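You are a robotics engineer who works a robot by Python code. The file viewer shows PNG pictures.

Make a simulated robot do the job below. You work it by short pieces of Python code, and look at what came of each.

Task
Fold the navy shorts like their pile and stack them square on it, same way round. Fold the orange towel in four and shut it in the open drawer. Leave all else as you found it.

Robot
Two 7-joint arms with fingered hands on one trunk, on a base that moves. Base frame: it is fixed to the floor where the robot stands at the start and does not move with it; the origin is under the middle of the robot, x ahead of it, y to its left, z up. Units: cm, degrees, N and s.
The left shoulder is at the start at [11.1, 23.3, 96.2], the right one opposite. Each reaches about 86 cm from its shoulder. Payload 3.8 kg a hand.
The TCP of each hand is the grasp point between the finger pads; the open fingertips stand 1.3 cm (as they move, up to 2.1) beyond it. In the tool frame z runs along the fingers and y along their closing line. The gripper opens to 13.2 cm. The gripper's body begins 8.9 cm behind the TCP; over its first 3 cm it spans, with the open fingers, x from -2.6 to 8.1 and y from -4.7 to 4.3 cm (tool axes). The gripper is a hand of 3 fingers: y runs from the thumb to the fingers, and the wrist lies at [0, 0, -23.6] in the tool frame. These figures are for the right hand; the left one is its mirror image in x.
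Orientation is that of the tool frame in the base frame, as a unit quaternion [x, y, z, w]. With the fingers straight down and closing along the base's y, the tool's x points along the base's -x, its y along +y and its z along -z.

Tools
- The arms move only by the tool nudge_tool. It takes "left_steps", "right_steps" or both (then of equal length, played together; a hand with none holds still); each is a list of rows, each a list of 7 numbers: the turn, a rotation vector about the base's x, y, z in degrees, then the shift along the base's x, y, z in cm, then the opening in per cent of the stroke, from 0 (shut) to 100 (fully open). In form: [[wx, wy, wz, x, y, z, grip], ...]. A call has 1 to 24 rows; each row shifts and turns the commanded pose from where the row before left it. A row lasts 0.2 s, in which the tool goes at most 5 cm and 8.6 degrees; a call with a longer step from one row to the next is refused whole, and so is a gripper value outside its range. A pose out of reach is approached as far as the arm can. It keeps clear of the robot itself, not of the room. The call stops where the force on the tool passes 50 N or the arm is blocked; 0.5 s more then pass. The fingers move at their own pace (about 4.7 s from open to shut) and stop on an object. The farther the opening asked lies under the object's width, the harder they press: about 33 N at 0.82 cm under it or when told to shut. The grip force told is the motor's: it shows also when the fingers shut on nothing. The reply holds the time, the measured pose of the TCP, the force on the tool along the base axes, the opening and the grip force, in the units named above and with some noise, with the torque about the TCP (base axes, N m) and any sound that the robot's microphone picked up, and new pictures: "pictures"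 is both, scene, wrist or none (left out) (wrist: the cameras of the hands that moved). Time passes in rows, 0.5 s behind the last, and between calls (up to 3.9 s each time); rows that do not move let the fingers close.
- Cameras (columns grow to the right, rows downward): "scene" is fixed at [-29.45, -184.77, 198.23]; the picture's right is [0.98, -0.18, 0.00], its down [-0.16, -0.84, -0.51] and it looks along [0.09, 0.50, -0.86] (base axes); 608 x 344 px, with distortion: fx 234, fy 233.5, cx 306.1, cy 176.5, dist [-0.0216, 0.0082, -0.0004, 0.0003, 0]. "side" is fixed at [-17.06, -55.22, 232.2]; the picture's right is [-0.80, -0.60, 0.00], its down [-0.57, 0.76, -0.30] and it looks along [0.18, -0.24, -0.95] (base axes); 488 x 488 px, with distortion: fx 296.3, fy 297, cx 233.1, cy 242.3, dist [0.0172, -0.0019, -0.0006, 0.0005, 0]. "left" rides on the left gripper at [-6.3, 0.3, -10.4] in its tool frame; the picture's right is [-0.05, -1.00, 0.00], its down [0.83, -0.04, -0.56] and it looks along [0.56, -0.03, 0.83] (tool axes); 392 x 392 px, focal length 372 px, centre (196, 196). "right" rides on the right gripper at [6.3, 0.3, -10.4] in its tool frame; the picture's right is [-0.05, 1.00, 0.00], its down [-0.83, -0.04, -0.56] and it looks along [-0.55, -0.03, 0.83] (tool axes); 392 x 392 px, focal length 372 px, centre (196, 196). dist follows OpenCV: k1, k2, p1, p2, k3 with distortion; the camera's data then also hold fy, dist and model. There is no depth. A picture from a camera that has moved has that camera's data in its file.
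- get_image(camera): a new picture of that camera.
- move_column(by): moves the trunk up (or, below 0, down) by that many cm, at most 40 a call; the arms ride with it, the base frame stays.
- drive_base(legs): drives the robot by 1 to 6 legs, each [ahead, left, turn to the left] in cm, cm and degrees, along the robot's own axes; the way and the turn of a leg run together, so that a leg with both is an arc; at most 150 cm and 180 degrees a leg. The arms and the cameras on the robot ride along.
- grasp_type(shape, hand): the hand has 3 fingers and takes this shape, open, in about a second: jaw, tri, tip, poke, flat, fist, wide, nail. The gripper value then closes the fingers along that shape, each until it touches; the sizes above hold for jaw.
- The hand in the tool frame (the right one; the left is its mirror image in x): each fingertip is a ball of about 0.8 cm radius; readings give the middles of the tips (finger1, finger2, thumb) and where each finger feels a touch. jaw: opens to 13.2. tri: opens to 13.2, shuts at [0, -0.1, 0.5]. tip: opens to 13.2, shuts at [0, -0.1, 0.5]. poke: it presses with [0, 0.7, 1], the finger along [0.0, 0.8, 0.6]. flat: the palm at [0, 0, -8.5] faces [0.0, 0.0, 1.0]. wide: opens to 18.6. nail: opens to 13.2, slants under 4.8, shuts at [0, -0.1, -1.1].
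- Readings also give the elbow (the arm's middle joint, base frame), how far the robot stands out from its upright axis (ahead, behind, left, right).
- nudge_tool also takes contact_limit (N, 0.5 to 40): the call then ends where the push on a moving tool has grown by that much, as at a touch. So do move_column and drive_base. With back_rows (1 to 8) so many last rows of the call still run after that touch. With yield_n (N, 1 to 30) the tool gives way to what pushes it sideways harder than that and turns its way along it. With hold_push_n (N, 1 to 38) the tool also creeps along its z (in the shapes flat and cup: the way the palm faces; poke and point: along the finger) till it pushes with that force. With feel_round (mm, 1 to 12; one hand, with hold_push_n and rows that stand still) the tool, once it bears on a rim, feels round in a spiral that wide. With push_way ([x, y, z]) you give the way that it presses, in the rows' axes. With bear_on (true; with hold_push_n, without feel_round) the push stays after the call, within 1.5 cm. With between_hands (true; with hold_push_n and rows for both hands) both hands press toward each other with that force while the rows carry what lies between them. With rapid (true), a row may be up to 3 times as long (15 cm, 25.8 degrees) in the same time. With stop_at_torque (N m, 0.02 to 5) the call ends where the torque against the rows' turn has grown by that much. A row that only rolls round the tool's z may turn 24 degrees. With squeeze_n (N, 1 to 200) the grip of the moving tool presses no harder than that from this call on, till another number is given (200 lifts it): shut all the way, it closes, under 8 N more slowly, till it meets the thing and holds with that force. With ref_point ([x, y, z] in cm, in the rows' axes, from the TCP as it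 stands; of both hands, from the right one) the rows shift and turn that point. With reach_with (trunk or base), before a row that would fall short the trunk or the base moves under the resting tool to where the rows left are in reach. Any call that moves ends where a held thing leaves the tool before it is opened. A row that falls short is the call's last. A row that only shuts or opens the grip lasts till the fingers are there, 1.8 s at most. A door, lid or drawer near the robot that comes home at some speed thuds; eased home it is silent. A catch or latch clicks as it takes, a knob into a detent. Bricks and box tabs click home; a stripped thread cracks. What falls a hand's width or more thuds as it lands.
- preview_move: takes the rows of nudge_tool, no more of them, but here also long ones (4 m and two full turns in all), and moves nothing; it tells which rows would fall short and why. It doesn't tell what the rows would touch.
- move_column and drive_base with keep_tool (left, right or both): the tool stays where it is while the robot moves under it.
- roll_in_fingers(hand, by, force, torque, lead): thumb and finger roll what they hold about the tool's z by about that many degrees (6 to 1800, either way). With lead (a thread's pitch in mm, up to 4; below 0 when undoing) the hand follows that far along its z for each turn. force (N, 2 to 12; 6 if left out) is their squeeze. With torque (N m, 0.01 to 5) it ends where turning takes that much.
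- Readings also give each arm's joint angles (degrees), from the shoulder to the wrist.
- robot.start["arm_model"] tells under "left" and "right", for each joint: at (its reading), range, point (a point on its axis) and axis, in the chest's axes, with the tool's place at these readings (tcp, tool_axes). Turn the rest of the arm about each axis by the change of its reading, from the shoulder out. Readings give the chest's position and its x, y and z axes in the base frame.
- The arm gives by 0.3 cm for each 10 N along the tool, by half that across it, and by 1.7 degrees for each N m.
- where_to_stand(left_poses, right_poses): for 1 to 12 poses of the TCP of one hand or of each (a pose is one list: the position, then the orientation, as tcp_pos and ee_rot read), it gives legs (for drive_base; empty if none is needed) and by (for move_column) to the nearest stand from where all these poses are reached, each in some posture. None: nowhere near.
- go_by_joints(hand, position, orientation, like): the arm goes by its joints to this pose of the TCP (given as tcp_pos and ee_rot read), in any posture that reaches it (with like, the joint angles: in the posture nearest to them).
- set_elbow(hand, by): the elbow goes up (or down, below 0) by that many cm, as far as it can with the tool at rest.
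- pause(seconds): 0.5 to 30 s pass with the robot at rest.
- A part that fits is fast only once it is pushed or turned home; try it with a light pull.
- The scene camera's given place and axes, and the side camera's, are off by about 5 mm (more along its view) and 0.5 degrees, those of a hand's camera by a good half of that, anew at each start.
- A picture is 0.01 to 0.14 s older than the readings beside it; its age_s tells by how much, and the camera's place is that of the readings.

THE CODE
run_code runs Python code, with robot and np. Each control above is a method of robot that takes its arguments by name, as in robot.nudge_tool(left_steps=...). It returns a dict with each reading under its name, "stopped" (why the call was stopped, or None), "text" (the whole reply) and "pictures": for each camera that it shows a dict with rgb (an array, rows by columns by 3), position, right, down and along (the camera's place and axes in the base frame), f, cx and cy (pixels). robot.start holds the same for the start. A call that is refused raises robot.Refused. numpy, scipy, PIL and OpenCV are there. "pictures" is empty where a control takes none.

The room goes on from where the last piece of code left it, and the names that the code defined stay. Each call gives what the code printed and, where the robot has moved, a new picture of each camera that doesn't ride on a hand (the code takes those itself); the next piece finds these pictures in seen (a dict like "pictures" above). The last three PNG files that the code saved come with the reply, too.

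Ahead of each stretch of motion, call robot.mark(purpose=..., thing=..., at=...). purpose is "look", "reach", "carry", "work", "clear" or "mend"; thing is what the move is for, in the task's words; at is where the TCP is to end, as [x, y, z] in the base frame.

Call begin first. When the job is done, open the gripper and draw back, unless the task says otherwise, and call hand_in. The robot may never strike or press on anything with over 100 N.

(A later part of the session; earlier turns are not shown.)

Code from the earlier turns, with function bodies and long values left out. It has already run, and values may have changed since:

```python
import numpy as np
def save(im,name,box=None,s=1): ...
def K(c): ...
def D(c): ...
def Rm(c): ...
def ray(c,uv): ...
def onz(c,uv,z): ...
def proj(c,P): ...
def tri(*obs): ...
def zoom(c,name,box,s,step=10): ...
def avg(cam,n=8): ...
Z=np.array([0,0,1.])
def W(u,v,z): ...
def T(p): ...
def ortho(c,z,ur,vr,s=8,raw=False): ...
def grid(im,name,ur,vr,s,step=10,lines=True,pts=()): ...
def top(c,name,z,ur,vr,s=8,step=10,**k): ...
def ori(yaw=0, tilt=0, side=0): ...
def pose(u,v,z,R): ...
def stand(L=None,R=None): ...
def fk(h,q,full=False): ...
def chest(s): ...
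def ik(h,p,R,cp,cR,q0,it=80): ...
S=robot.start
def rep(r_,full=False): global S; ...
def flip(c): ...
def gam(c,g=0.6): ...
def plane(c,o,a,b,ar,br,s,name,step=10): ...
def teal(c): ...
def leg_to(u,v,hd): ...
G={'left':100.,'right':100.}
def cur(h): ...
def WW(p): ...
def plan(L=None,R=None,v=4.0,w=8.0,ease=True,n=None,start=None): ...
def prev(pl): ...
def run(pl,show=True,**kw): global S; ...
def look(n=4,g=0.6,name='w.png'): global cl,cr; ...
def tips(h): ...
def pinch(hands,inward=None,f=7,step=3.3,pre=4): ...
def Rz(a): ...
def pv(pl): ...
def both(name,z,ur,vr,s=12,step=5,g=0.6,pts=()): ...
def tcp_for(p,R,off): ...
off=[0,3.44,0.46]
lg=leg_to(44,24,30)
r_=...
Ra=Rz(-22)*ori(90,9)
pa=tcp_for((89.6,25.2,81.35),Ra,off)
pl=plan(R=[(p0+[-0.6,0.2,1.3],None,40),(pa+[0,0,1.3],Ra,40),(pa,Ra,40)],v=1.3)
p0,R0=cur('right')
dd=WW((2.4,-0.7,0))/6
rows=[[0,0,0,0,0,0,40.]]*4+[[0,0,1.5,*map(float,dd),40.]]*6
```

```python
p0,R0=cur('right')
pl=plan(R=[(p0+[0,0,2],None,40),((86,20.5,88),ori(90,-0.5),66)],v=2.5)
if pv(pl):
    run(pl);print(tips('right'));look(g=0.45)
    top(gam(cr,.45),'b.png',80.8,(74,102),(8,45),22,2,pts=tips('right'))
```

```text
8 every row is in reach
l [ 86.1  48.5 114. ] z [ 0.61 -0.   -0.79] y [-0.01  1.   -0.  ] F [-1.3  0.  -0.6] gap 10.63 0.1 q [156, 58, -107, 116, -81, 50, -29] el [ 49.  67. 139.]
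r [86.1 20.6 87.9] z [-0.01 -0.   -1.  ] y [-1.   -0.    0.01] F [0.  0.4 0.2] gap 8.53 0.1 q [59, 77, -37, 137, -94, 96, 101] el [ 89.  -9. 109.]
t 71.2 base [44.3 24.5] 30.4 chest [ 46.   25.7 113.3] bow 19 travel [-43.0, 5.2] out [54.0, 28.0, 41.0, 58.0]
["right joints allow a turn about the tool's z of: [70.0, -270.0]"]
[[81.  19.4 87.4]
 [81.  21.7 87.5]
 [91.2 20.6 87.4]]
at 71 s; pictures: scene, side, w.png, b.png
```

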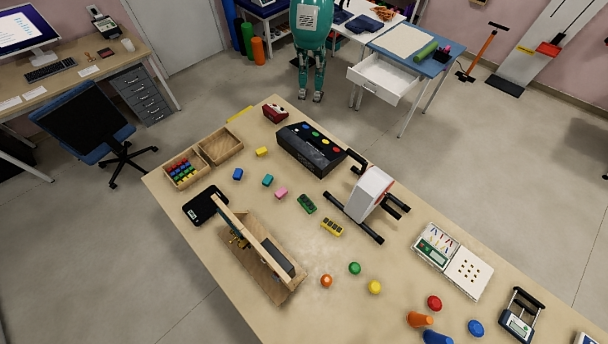

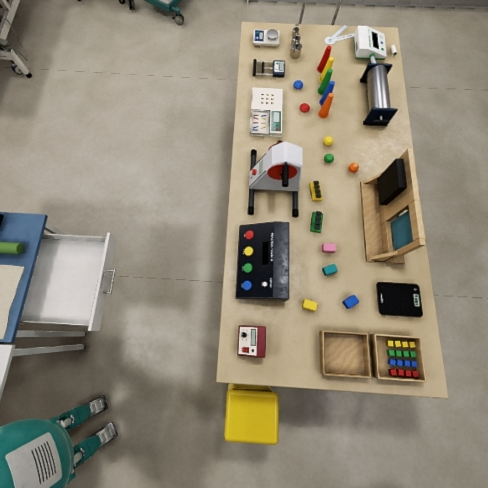

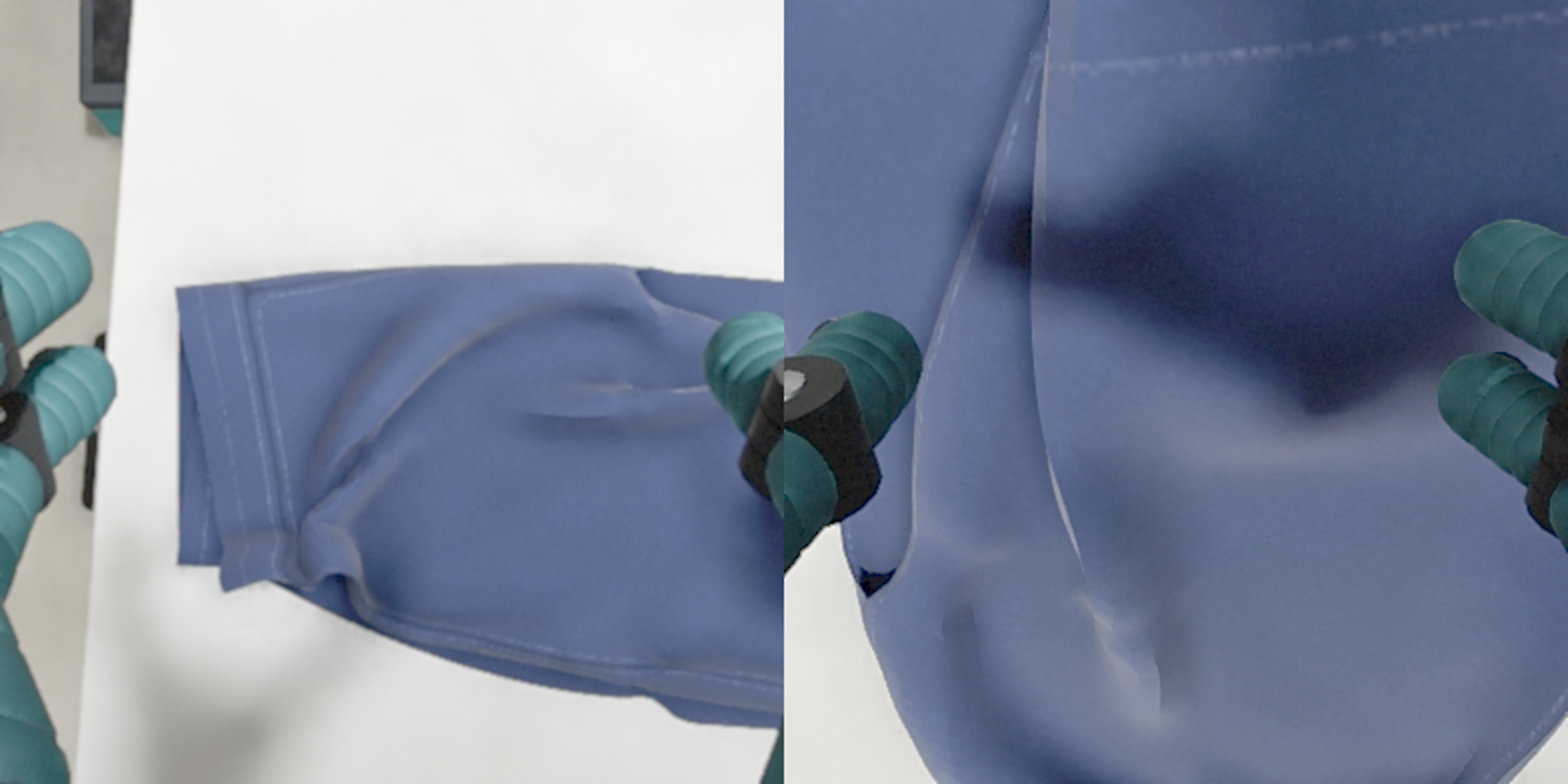

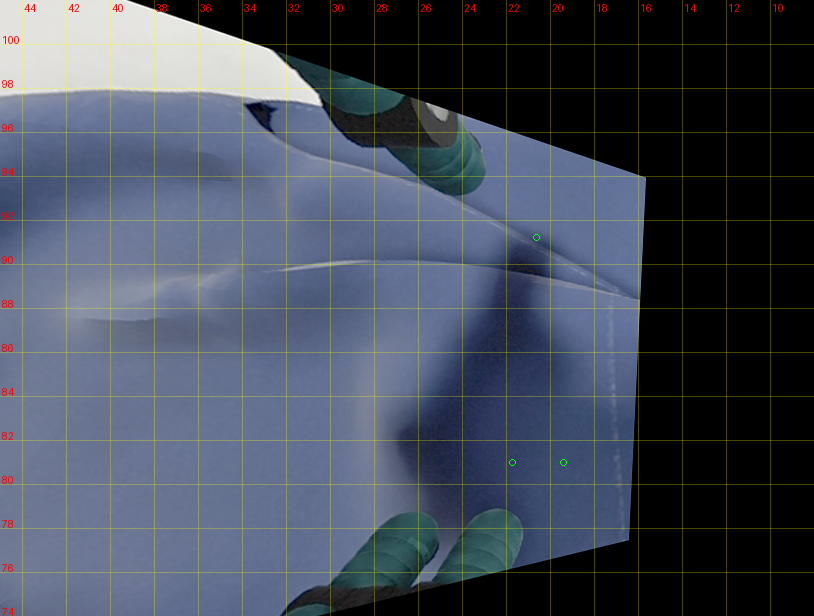

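```python
Ra=ori(82,-0.8)
pa=tcp_for((91.55,23.9,81.4),Ra,[0,-4.87,0.4]);print(pa)
run(plan(R=[(pa+[0,0,2],Ra,61),(pa,Ra,61)],v=2),show=False)
dth=-T(Ra.apply([0,1,0]));dth[2]=0
rows=[[0,0,0,0,0,0,61.]]*4+[[0,0,0,*map(float,WW(dth*2.57/12)),61+39*(i+1)/12] for i in range(12)]+[[0,0,0,0,0,0,100.]]
run({'right_steps':rows},hold_push_n=6)
print(tips('right'));look(g=0.45)
top(gam(cr,.45),'b.png',80.8,(74,102),(8,45),22,2,pts=tips('right'))
```

```text
[86.73344947 24.577773   81.8672951 ]
l [ 86.   48.5 114. ] z [ 0.61 -0.   -0.79] y [-0.01  1.   -0.  ] F [-1.4 -0.1 -0.4] gap 10.63 0.0 q [156, 58, -107, 116, -81, 50, -29] el [ 49.  67. 139.]
r [89.1 24.3 81.4] z [-0.01 -0.   -1.  ] y [-0.99  0.14  0.01] F [-2.4  1.3  7.8] gap 13.16 0.1 q [58, 67, -45, 125, -106, 94, 104] el [ 90.  -6. 104.]
t 76.9 base [44.3 24.5] 30.4 chest [ 45.9  25.7 113.3] bow 19 travel [-43.0, 5.2] out [54.0, 28.0, 41.0, 56.0]
["right joints allow a turn about the tool's z of: [70.0, -280.0]"]
[[81.4 24.1 80.9]
 [81.7 26.5 81. ]
 [96.2 23.3 80.9]]
at 77 s; pictures: scene, side, w.png, b.png
```

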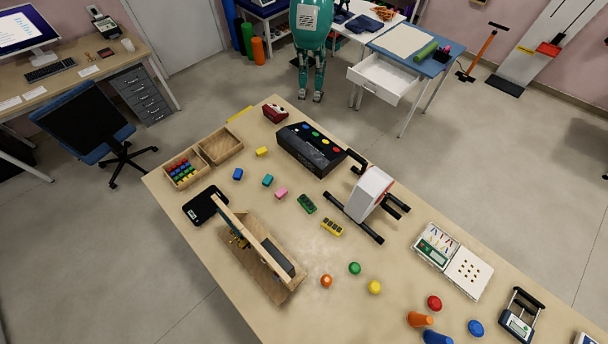

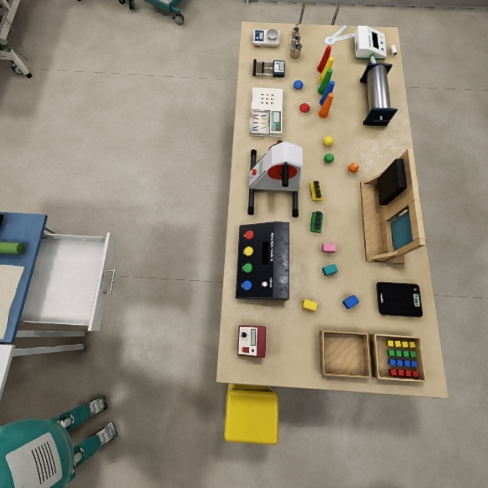

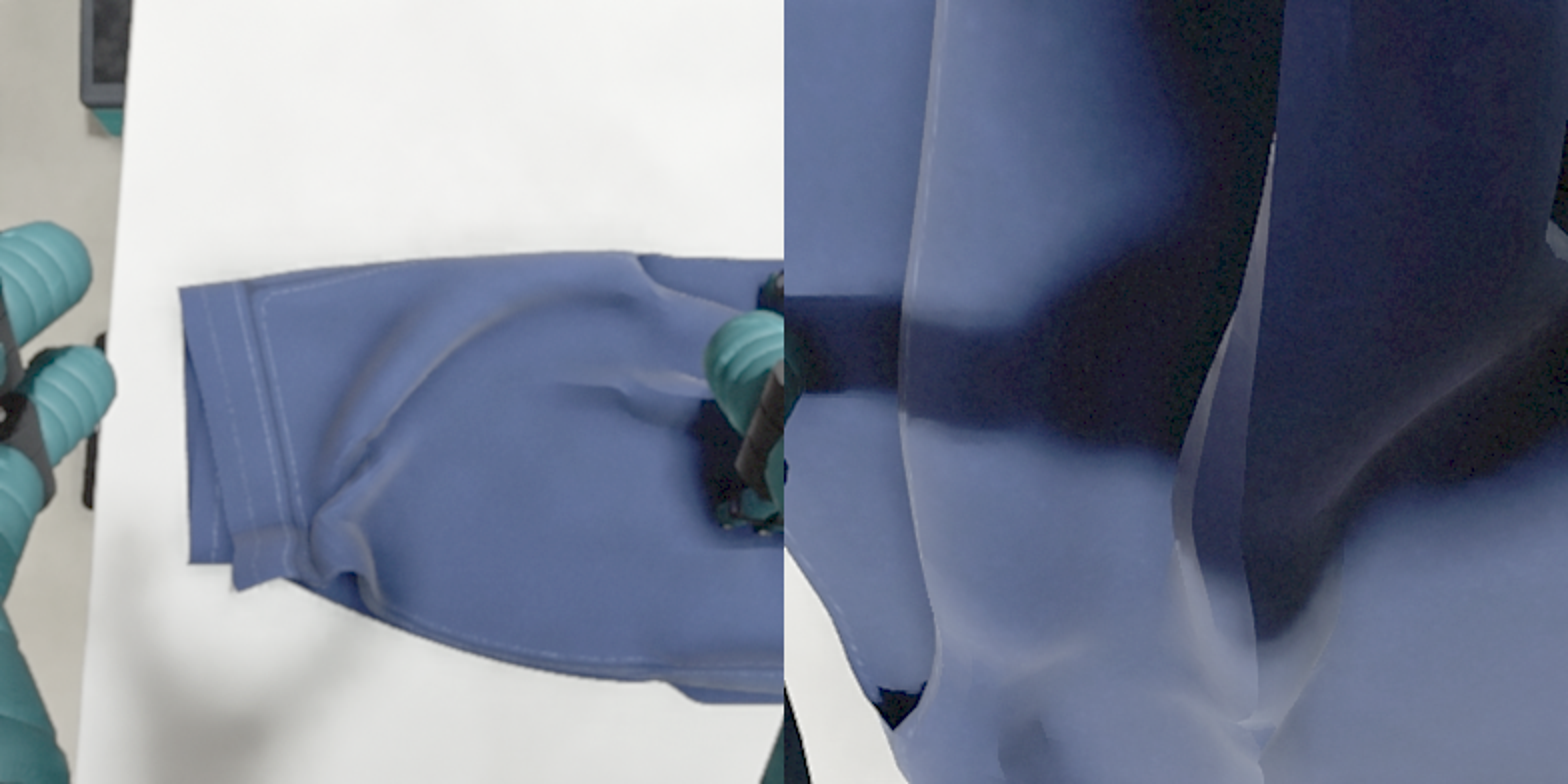

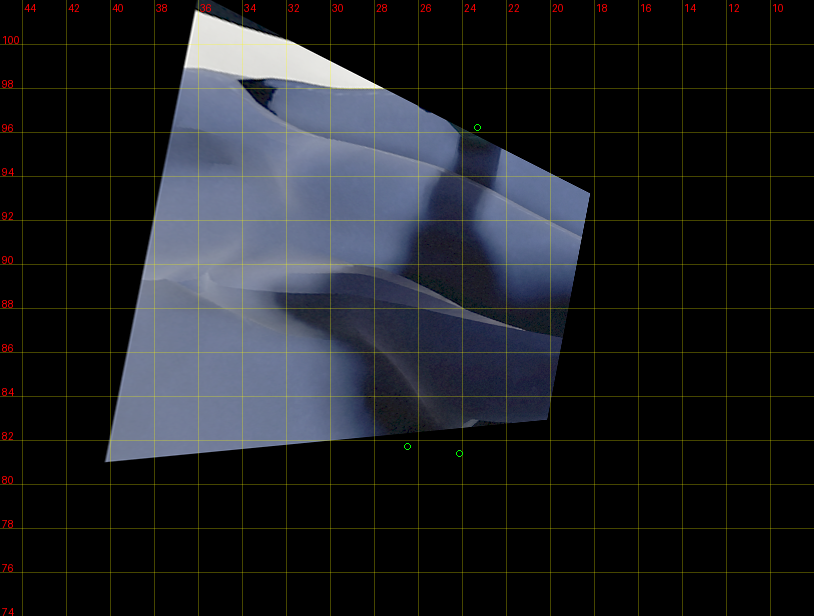

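```python
p0,R0=cur('right')
pl=plan(R=[(p0+[0,0,3],None,100),((87,17,99),ori(100,0,-12),70)],v=3.5)
if pv(pl):
    run(pl);look(g=0.5)
    top(gam(cr,.5),'b.png',80.6,(64,104),(6,50),20,2)
```

```text
8 every row is in reach
l [ 86.1  48.5 114. ] z [ 0.61 -0.   -0.79] y [-0.01  1.   -0.  ] F [-1.5  0.1 -0.5] gap 10.63 0.0 q [157, 58, -107, 116, -81, 50, -29] el [ 49.  67. 139.]
r [87.  17.  98.6] z [-0.   -0.21 -0.98] y [-0.99 -0.17  0.04] F [0.2 0.5 0.1] gap 9.2 0.0 q [88, 85, -50, 133, -73, 107, 92] el [ 90.  -8. 118.]
t 79.6 base [44.3 24.5] 30.4 chest [ 46.   25.7 113.2] bow 19 travel [-43.0, 5.2] out [54.0, 28.0, 41.0, 57.0]
["right joints allow a turn about the tool's z of: [80.0, -260.0]"]
at 80 s; pictures: scene, side, w.png, b.png
```

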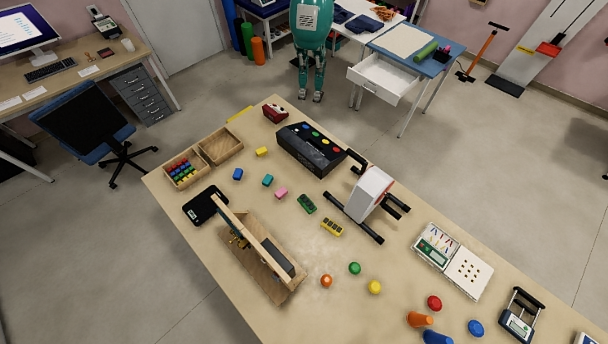

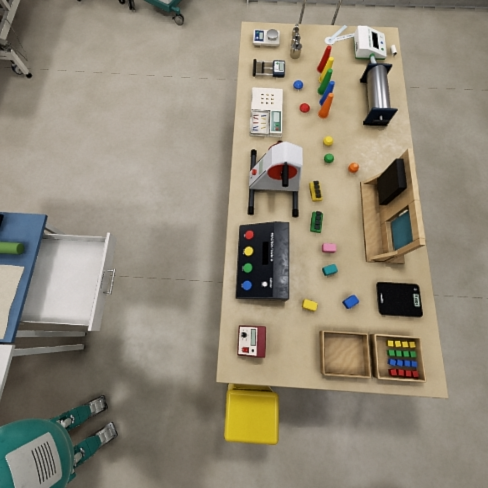

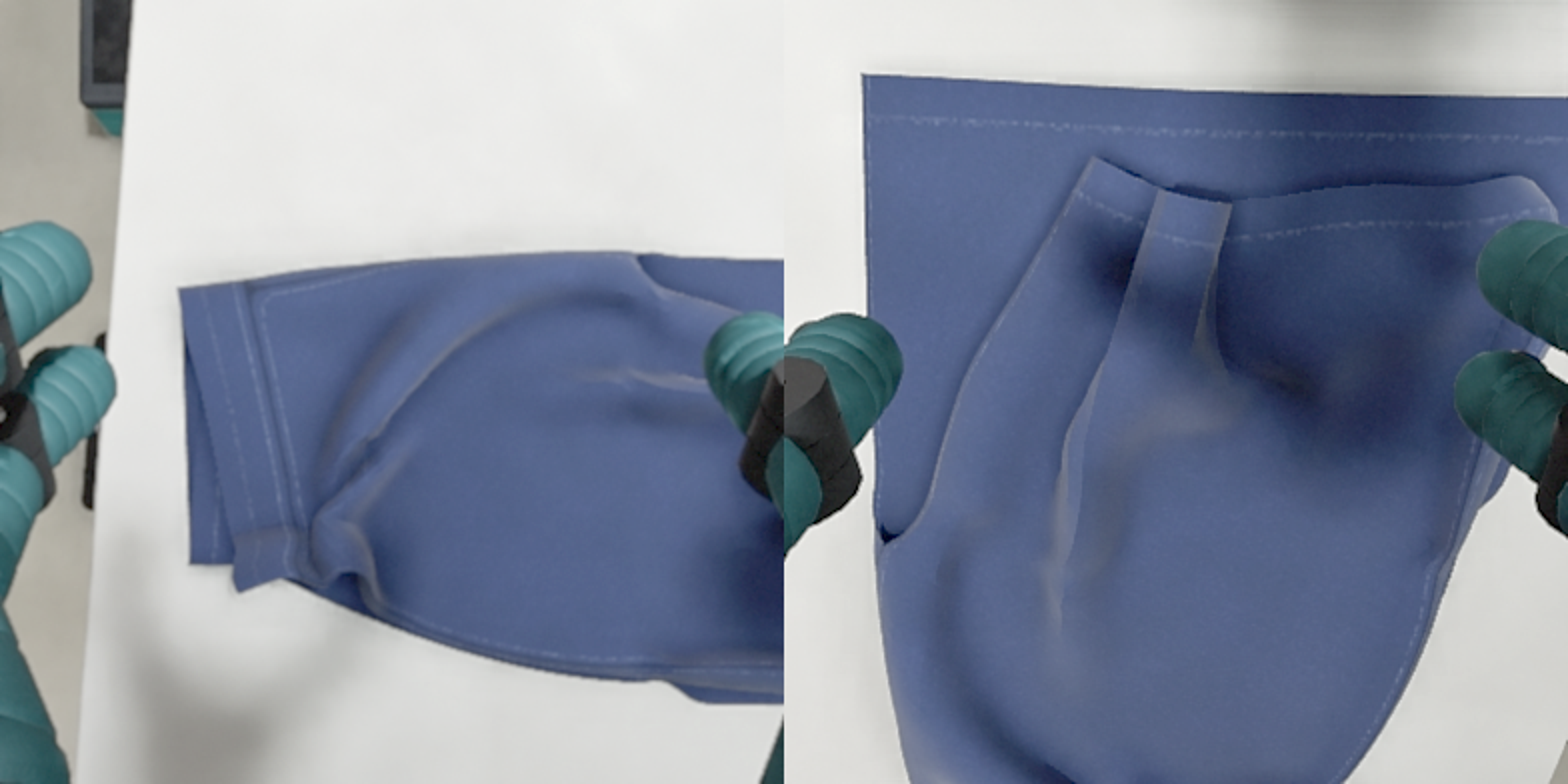

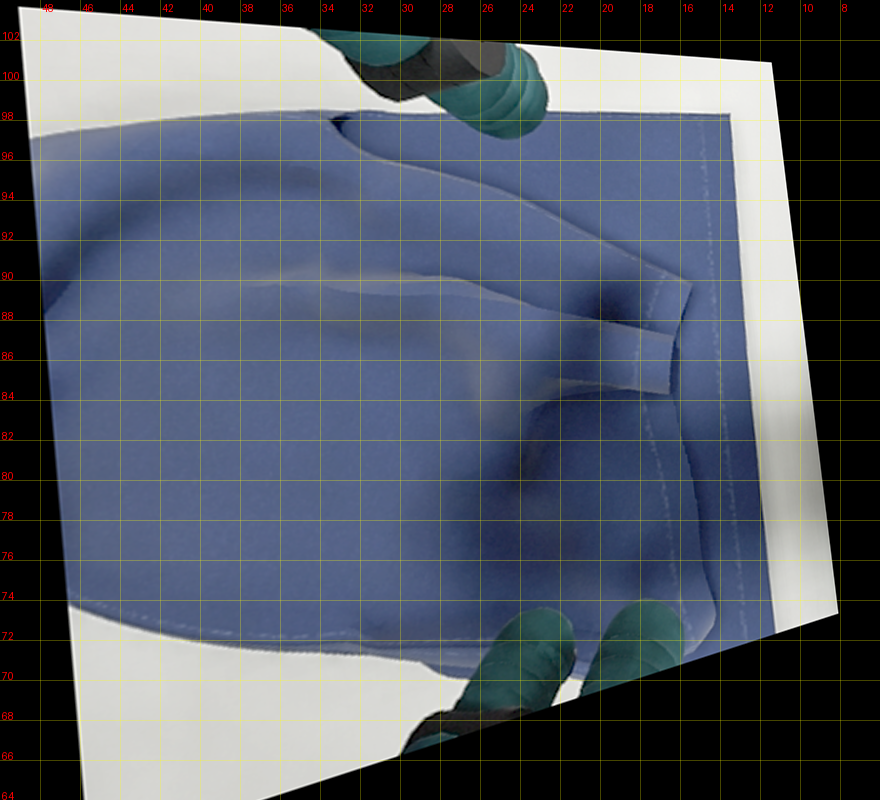

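```python
Ra=Rz(-24)*ori(90,4.2)
g0=24
pa=tcp_for((89.2,21.4,81.25),Ra,[0,2.42,0.46]);print(pa)
pl=plan(R=[(pa+[0.6,-0.3,5],Ra,g0+6),(pa+[0.2,-0.1,1.5],Ra,g0),(pa,Ra,g0)],v=3)
if pv(pl):
    run(pl);print(tips('right'));look(g=0.45)
    top(gam(cr,.45),'b.png',80.6,(80,102),(10,36),30,2,pts=tips('right'))
```

```text
[91.37406595 20.43204347 81.8860011 ]
11 every row is in reach
l [ 86.1  48.5 114.1] z [ 0.62 -0.   -0.79] y [-0.  1. -0.] F [-1.  -0.3 -0.1] gap 10.63 0.1 q [156, 58, -107, 116, -81, 50, -29] el [ 49.  67. 139.]
r [91.4 20.4 81.9] z [ 0.06 -0.03 -1.  ] y [-0.91  0.4  -0.07] F [-0.3  0.3  1. ] gap 2.76 0.0 q [68, 80, -60, 128, -104, 82, 120] el [ 90.  -8. 111.]
t 82.3 base [44.3 24.5] 30.4 chest [ 46.   25.6 113.4] bow 19 travel [-43.0, 5.2] out [54.0, 28.0, 41.0, 58.0]
["right joints allow a turn about the tool's z of: [50.0, -290.0]"]
[[89.2 20.1 81.4]
 [90.2 22.2 81.4]
 [93.  19.6 81.8]]
at 83 s; pictures: scene, side, w.png, b.png
```

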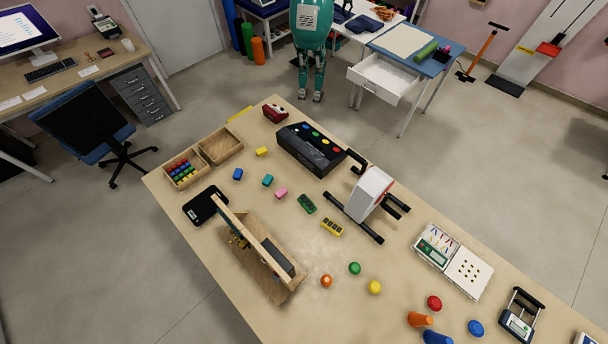

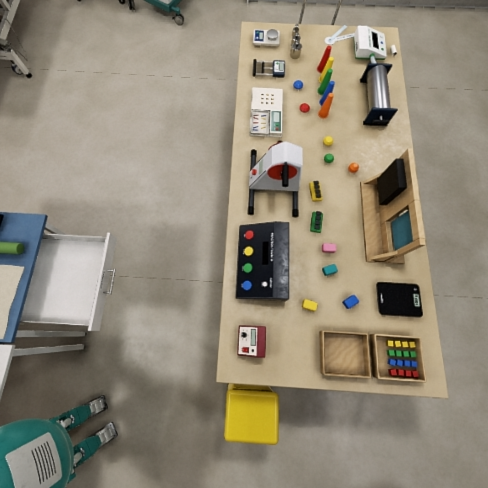

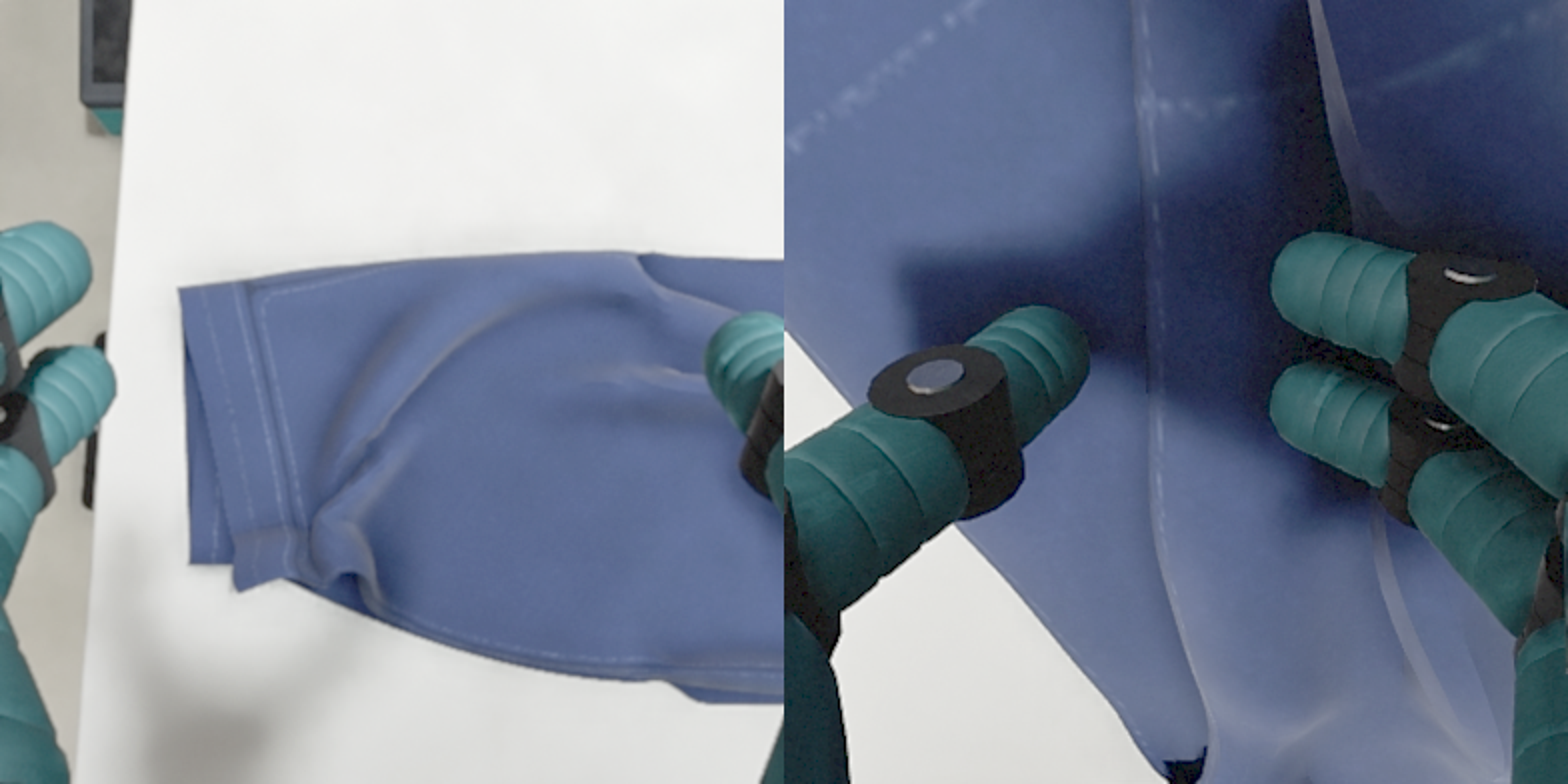

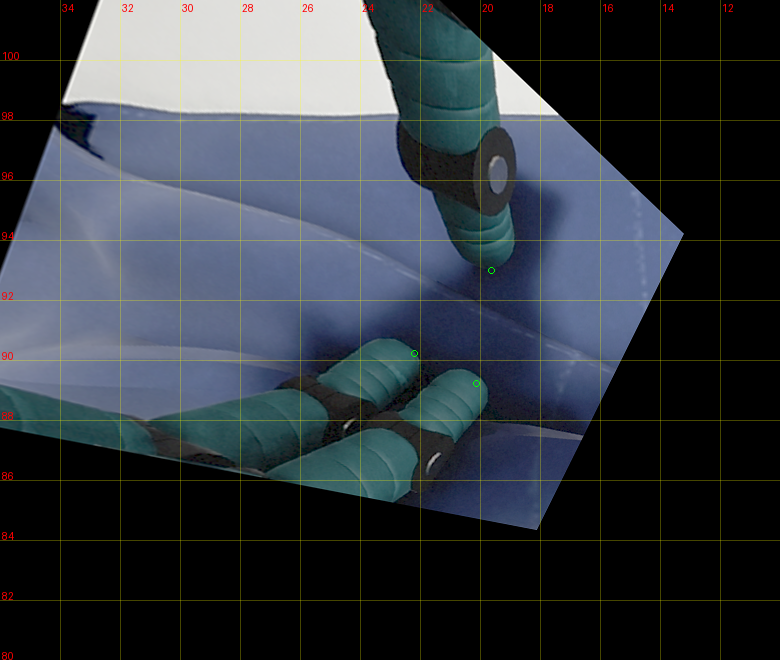

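```python
yv=T(Ra.apply([0,1,0]));yv[2]=0
rows=[[0,0,0,*map(float,WW((0,0,-0.22))),24.]]*2+[[0,0,0,0,0,0,24.]]
r_=run({'right_steps':rows});print(tips('right'))
rows=[[0,0,0,*map(float,WW(yv*0.2+np.array([0,0,-0.015]))),0.]]*6+[[0,0,0,0,0,0,0.]]*2
r_=run({'right_steps':rows});print(tips('right'),S['right_fingertips'])
look(g=0.45,name='a.png')
```

```text
l [ 86.1  48.5 114. ] z [ 0.61 -0.   -0.79] y [-0.01  1.   -0.  ] F [-1.  -0.1 -0.4] gap 10.63 0.0 q [156, 58, -107, 116, -81, 50, -29] el [ 49.  67. 139.]
r [91.3 20.4 81.7] z [ 0.06 -0.02 -1.  ] y [-0.91  0.41 -0.06] F [ 0.  -1.6  7.4] gap 3.2 0.0 q [68, 80, -60, 128, -104, 82, 120] el [ 90.  -8. 111.]
t 83.5 base [44.3 24.5] 30.4 chest [ 45.9  25.6 113.4] bow 19 travel [-43.0, 5.2] out [54.0, 28.0, 41.0, 58.0]
["right joints allow a turn about the tool's z of: [50.0, -290.0]"]
[[88.8 20.2 81.1]
 [89.8 22.4 81.1]
 [93.6 19.3 81.5]]
l [ 86.   48.5 114. ] z [ 0.61 -0.   -0.79] y [-0.01  1.   -0.  ] F [-1.1 -0.2 -0.5] gap 10.63 0.0 q [156, 58, -107, 116, -81, 50, -29] el [ 49.  67. 139.]
r [90.2 21.  81.8] z [ 0.06 -0.03 -1.  ] y [-0.91  0.41 -0.07] F [-1.8  0.9  8.4] gap 0.0 16.7 q [68, 78, -60, 130, -106, 83, 123] el [ 90.  -8. 110.]
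t 85.6 base [44.3 24.5] 30.4 chest [ 45.9  25.7 113.4] bow 19 travel [-43.0, 5.2] out [54.0, 28.0, 41.0, 58.0]
["right joints allow a turn about the tool's z of: [50.0, -300.0]"]
[[89.4 20.  81.1]
 [90.3 22.3 81.1]
 [90.5 20.8 81.3]] [[1.19, 0.35, 0.63], [-1.23, 0.44, 0.6], [0.04, -0.38, 0.45]]
at 86 s; pictures: scene, side, a.png
```

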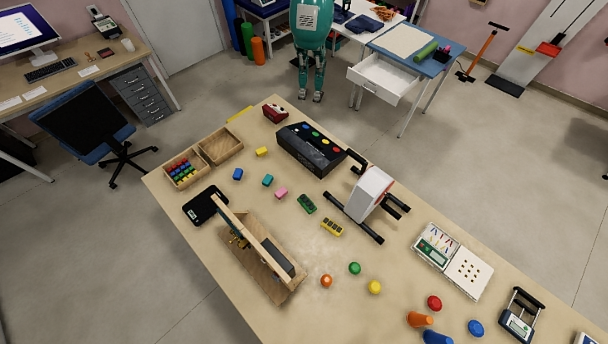

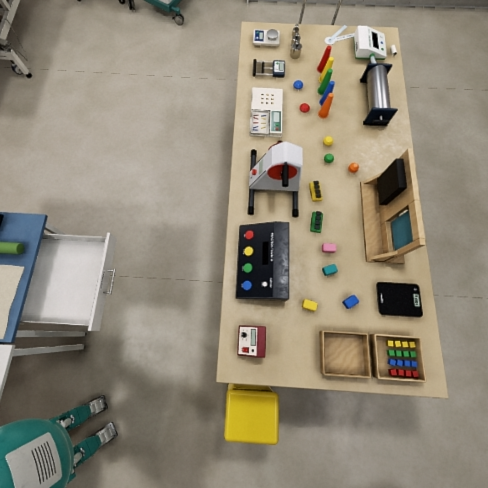

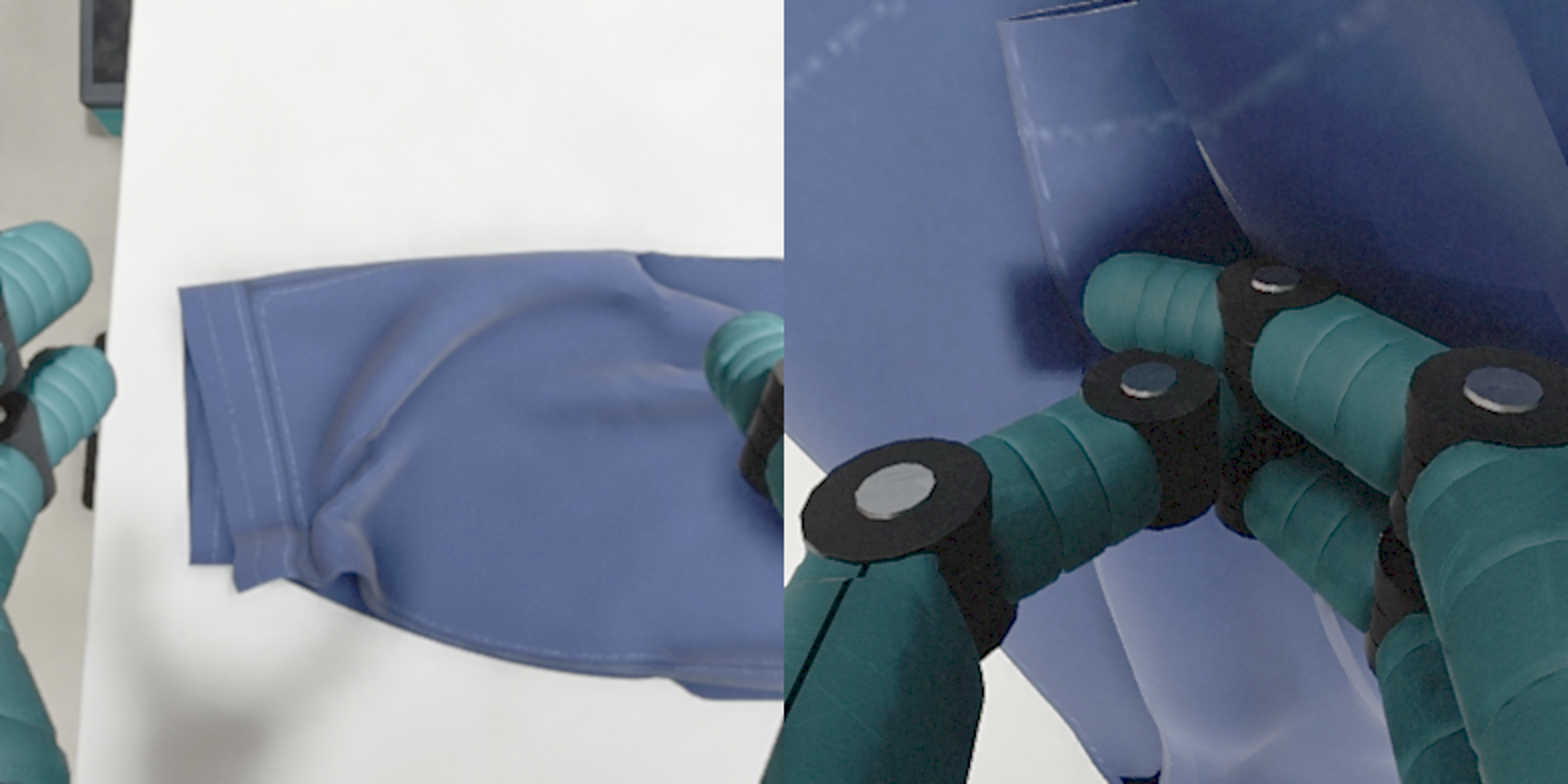

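```python
top(gam(cl,.5),'b.png',80.6,(68,102),(26,68),22,2)
cp,cR=chest(S)
def iks(h,poses,q,dv=None):
    for i,(p,R) in enumerate(poses):
        c2=cp+(WW(dv[i]) if dv else 0)
        q,e,el=ik(h,WW(p),R,c2,cR,q,150);print(h[0],np.round(p),q.round(0),round(e,1),T(el).round(0))
    return q
dv=[(0,0,0),(0,0,0),(0,-16,0),(0,-16,0)]
iks('left',[((79.5,57,81.5),ori(185)),((81,45,100),ori(185,0,10)),((82,29,103),ori(185,0,15)),((84,9,84),ori(185,0,25))],[110,60,-70,90,-85,85,130],dv)
iks('right',[((92,58,81.5),ori(185)),((93.5,46,100),ori(185,0,10)),((95,30,103),ori(185,0,15)),((96.5,10,84),ori(185,0,25))],[95,40,-70,60,-85,85,0],dv)
```

```text
l [80. 57. 82.] [ 95.  50. -82. 102. -96.  78. 138.] 0.0 [ 56.  75. 112.]
l [ 81  45 100] [119.  34. -74. 100. -81.  99. 156.] 0.0 [ 64.  66. 122.]
l [ 82  29 103] [124.  31. -75.  95. -81. 104. 154.] 0.0 [ 65.  47. 124.]
l [84  9 84] [119. -16. -90.  56. -91.  97. 161.] 0.0 [ 69.  24. 113.]
r [92. 58. 82.] [102.  14. -77.  46. -94.  82. -12.] 0.0 [ 86.  29. 109.]
r [ 94.  46. 100.] [106.  51. -65.  92. -85.  89.   1.] 0.0 [ 94.  12. 118.]
r [ 95  30 103] [107.  54. -62.  91. -83.  88.  -2.] 0.0 [ 94.  -5. 119.]
r [96. 10. 84.] [ 67.  88. -62. 118. -89.  49. -19.] 0.0 [ 88. -27. 114.]
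at 86 s; pictures: b.png
```

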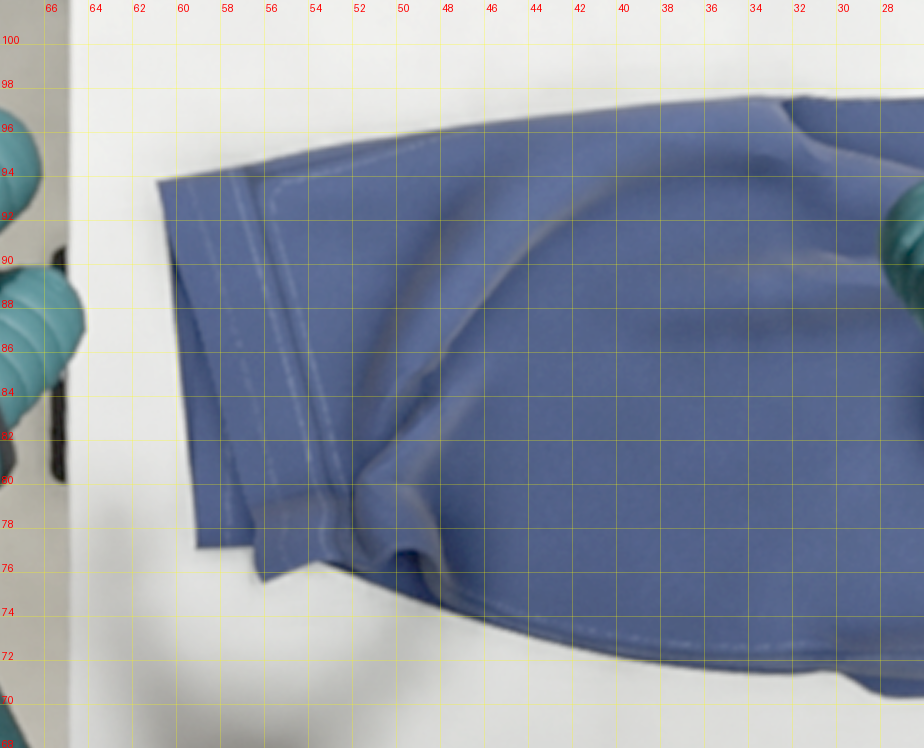

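```python
ga=np.radians(5.5);Ua=np.array([np.cos(ga),np.sin(ga),0]);Bb=np.array([np.sin(ga),-np.cos(ga),0]);Og=np.array([94.0,60.9,0])
def gp(a,b,z): return Og+a*Ua+b*Bb+z*Z
print(gp(-2.2,4.5,81.4),gp(-14.7,4.5,81.4))
robot.mark(purpose='reach',thing='navy shorts',at=list(WW(gp(-2.2,4.5,81.4))))
p0,R0=cur('right')
RL=ori(185.5,0,-1.5)
pl=plan(L=[((84,51,112),ori(30,28),78),((79,55,102),ori(115,8),60),(gp(-14.7,4.5,88),RL,45)],
        R=[(p0+[0,0,3.5],None,3),((95,36,94),ori(125,0),30),(gp(-2.0,4.5,88),RL,45)],v=4)
if pv(pl):
    run(pl);look(g=0.5)
    top(gam(cr,.5),'b.png',80.6,(80,102),(44,68),28,2,pts=tips('right'))
    top(gam(cl,.5),'c.png',80.6,(70,92),(44,68),28,2,pts=tips('left'))
```

```text
[92.24143425 56.20985645 81.4       ] [79.79898177 55.01178455 81.4       ]
26 every row is in reach
l [79.8 55.  88. ] z [ 0.   -0.03 -1.  ] y [ 0.1  -0.99  0.03] F [-0.7  0.1  0.2] gap 5.98 0.0 q [139, 42, -130, 104, -56, 45, 128] el [ 60.  66. 131.]
r [92.6 56.1 87.7] z [ 0.   -0.03 -1.  ] y [ 0.1  -0.99  0.03] F [0.  0.  0.2] gap 5.87 0.1 q [103, 19, -68, 54, -99, 92, -10] el [ 87.  27. 111.]
t 92.6 base [44.3 24.5] 30.4 chest [ 46.   25.6 113.3] bow 19 travel [-43.0, 5.2] out [66.0, 28.0, 34.0, 30.0]
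["left joints allow a turn about the tool's z of: [310.0, -60.0]", "right joints allow a turn about the tool's z of: [180.0, -160.0]"]
at 93 s; pictures: scene, side, w.png, b.png, c.png
```

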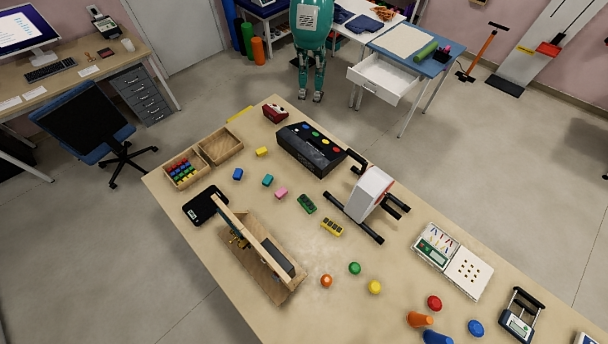

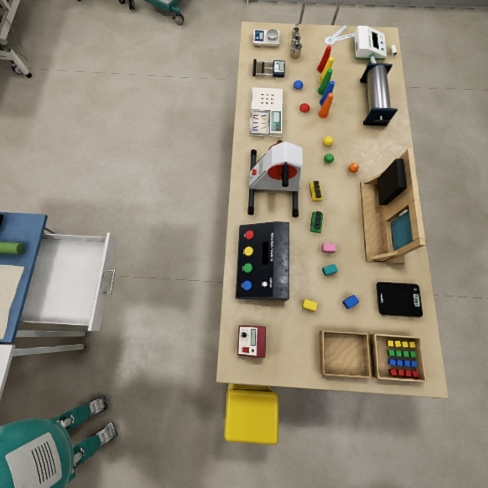

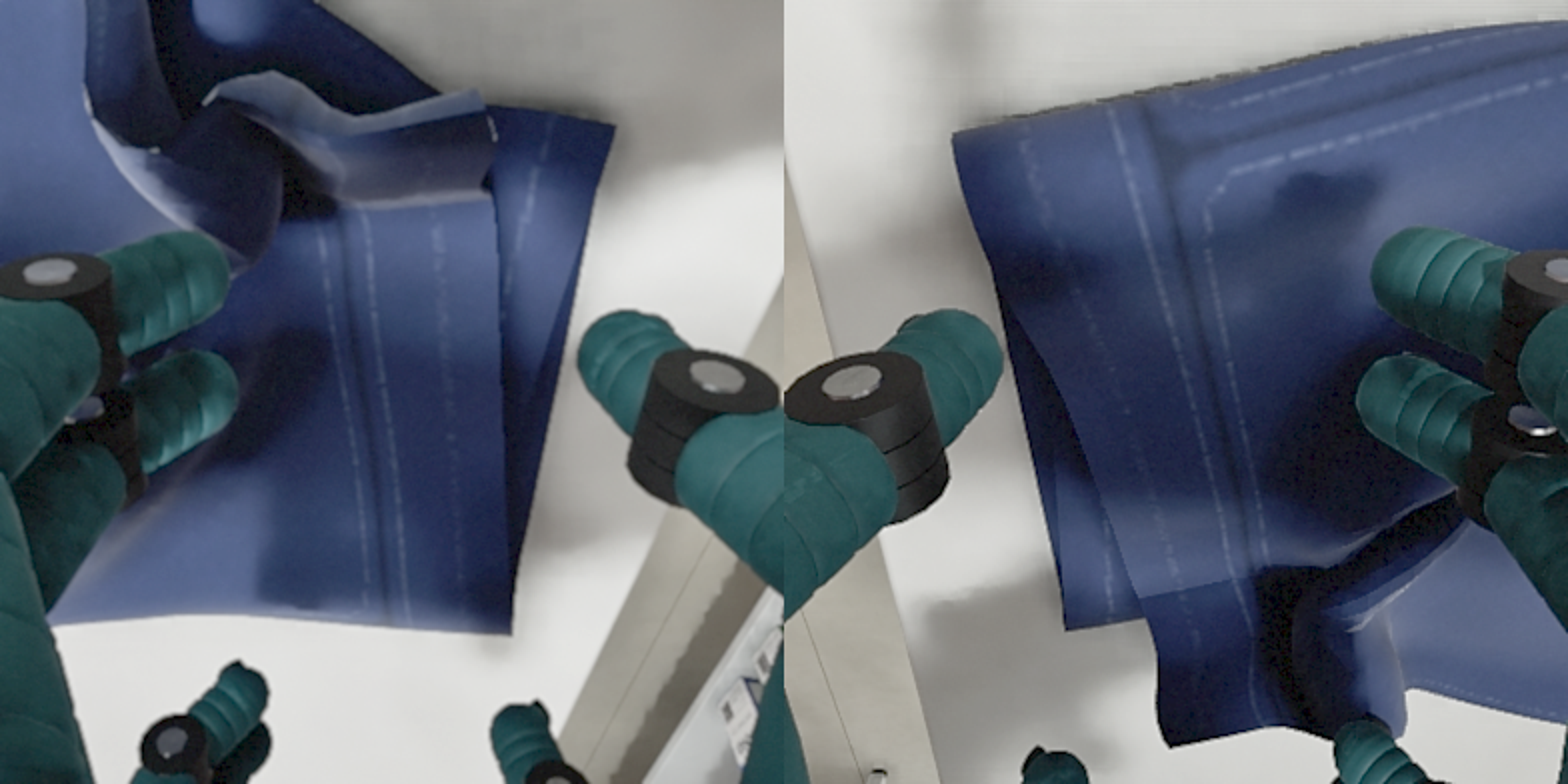

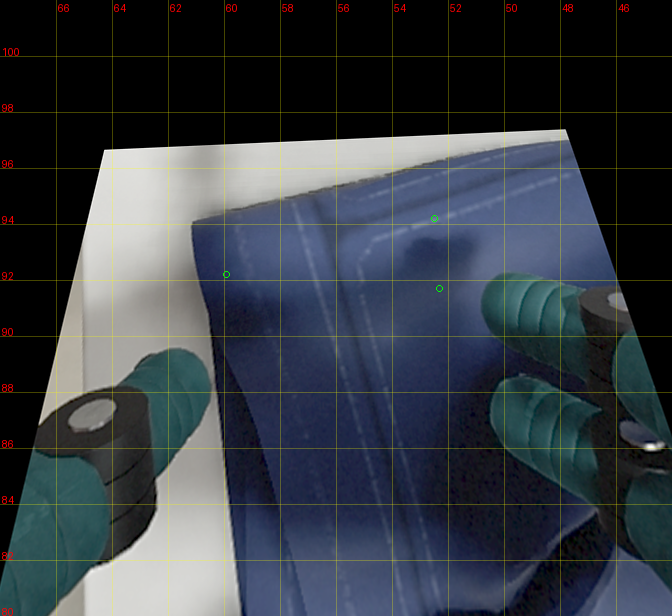

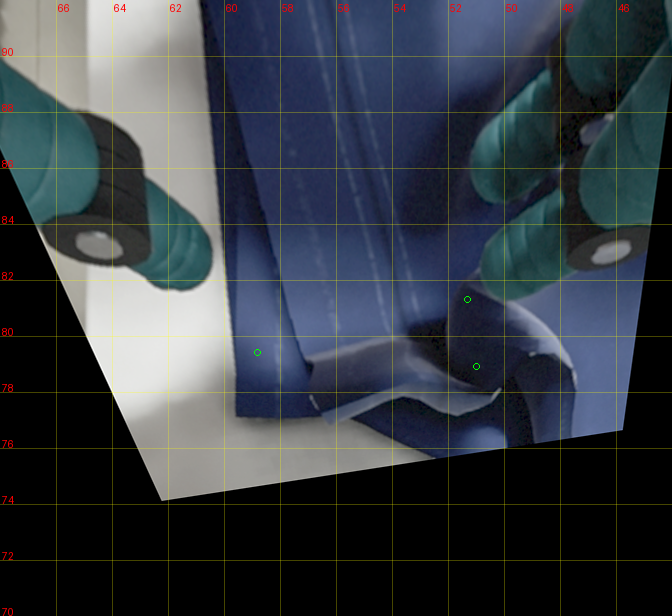

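```python
run(plan(L=[((80.3,54.9,82.0),RL,45)],R=[((92.5,56.1,82.0),RL,45)],v=2.2),show=False)
robot.mark(purpose='work',thing='navy shorts',at=list(WW(gp(-2.0,47.7,83.5))))
def pinch2(sh,f=8,pre=4,n=None,post=2):
    pl={};n=n or int(np.ceil(max(G[h] for h in sh)*0.132/0.56))
    for h,d in sh.items():
        d=WW(d)/n
        pl[h+'_steps']=[[0,0,0,0,0,0,float(G[h])]]*pre+[[0,0,0,*map(float,d),0.]]*n+[[0,0,0,0,0,0,0.]]*post
    r_=run(pl,hold_push_n=f)
    for h in sh: print(S[h+'_fingertips'])
    return r_
pinch2({'left':Bb*2.6,'right':Bb*2.6})
look(g=0.5)
```

```text
l [80.7 52.3 81.6] z [ 0.01 -0.03 -1.  ] y [ 0.09 -1.    0.03] F [ 0.9 -0.5  6.5] gap 0.51 32.3 q [132, 34, -129, 101, -62, 40, 135] el [ 63.  64. 127.]
r [92.7 53.5 81.8] z [ 0.   -0.02 -1.  ] y [ 0.09 -1.    0.02] F [-1.  -2.   9.4] gap 1.03 16.7 q [96, 23, -70, 60, -101, 88, -7] el [ 89.  25. 108.]
t 98.4 base [44.3 24.5] 30.4 chest [ 45.9  25.6 113.4] bow 19 travel [-43.0, 5.2] out [65.0, 28.0, 31.0, 31.0]
["left joints allow a turn about the tool's z of: [310.0, -60.0]", "right joints allow a turn about the tool's z of: [180.0, -160.0]"]
[[-1.14, 0.59, 0.49], [1.22, 0.21, 0.51], [0.0, -1.73, 0.33]]
[[1.23, 1.29, 0.61], [-1.13, 1.22, 0.51], [0.05, -1.76, 0.49]]
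at 99 s; pictures: scene, side, w.png
```

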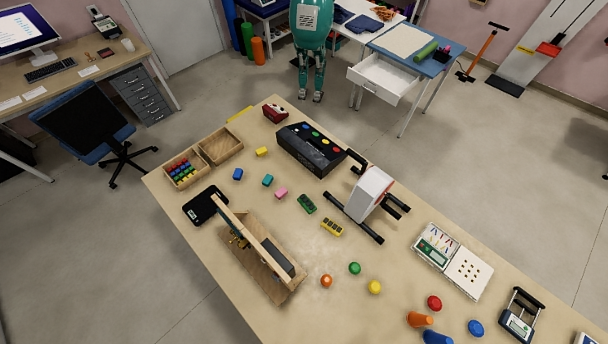

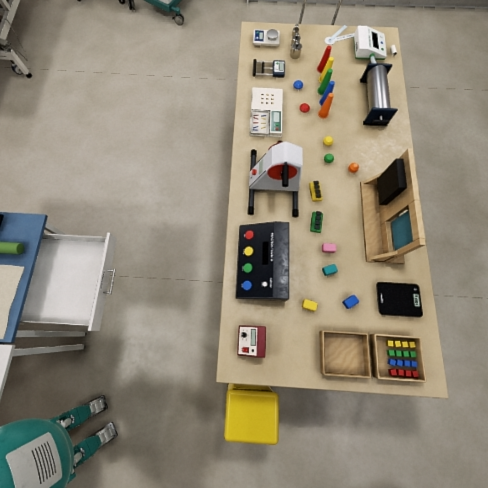

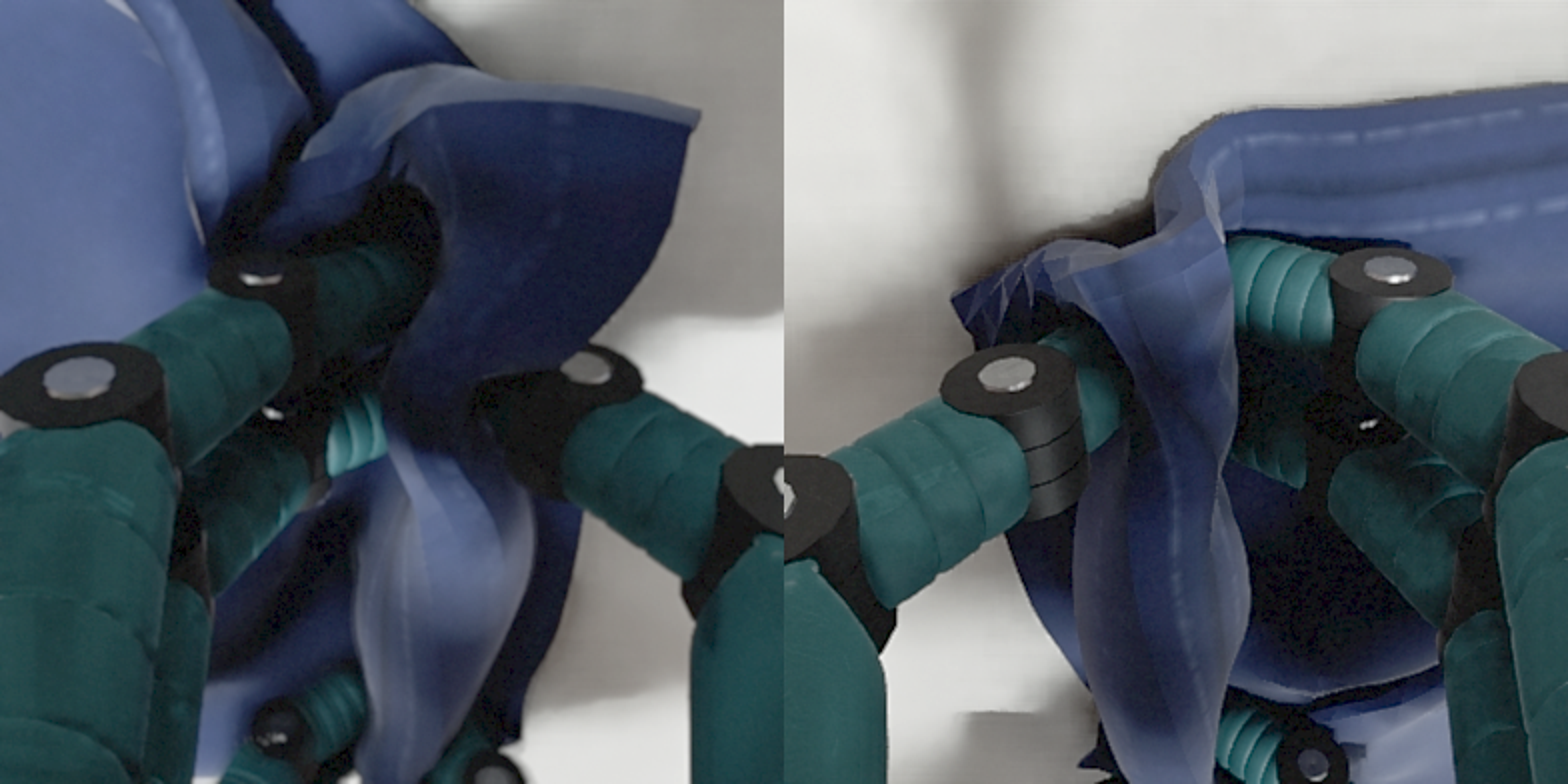

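```python
R2=ori(185.5,0,8)
pl=plan(L=[(gp(-14.1,8.6,87.5),ori(185.5,0,3),0),(gp(-14.1,15,94.5),R2,0)],R=[(gp(-2.0,8.6,87.5),ori(185.5,0,3),0),(gp(-2.0,15,94.5),R2,0)],v=2.6)
if pv(pl):
    run(pl);look(g=0.5)
    sc2=avg('scene');zoom(gam(sc2),'a.png',(290,0,390,50),10)
```

```text
8 every row is in reach
l [81.4 44.6 94.3] z [-0.    0.14 -0.99] y [ 0.1  -0.99 -0.14] F [ 2.9 -0.2 -1. ] gap 0.53 32.4 q [149, 27, -121, 100, -53, 56, 143] el [ 62.  56. 135.]
r [93.4 45.7 94.1] z [ 0.    0.13 -0.99] y [ 0.1  -0.99 -0.13] F [-3.4 -0.2  0. ] gap 1.01 33.5 q [97, 46, -60, 92, -94, 92, 0] el [ 94.  13. 113.]
t 100.9 base [44.3 24.5] 30.4 chest [ 46.   25.6 113.3] bow 19 travel [-43.0, 5.2] out [60.0, 28.0, 30.0, 42.0]
["left joints allow a turn about the tool's z of: [320.0, -60.0]", "right joints allow a turn about the tool's z of: [170.0, -170.0]"]
at 101 s; pictures: scene, side, w.png, a.png
```

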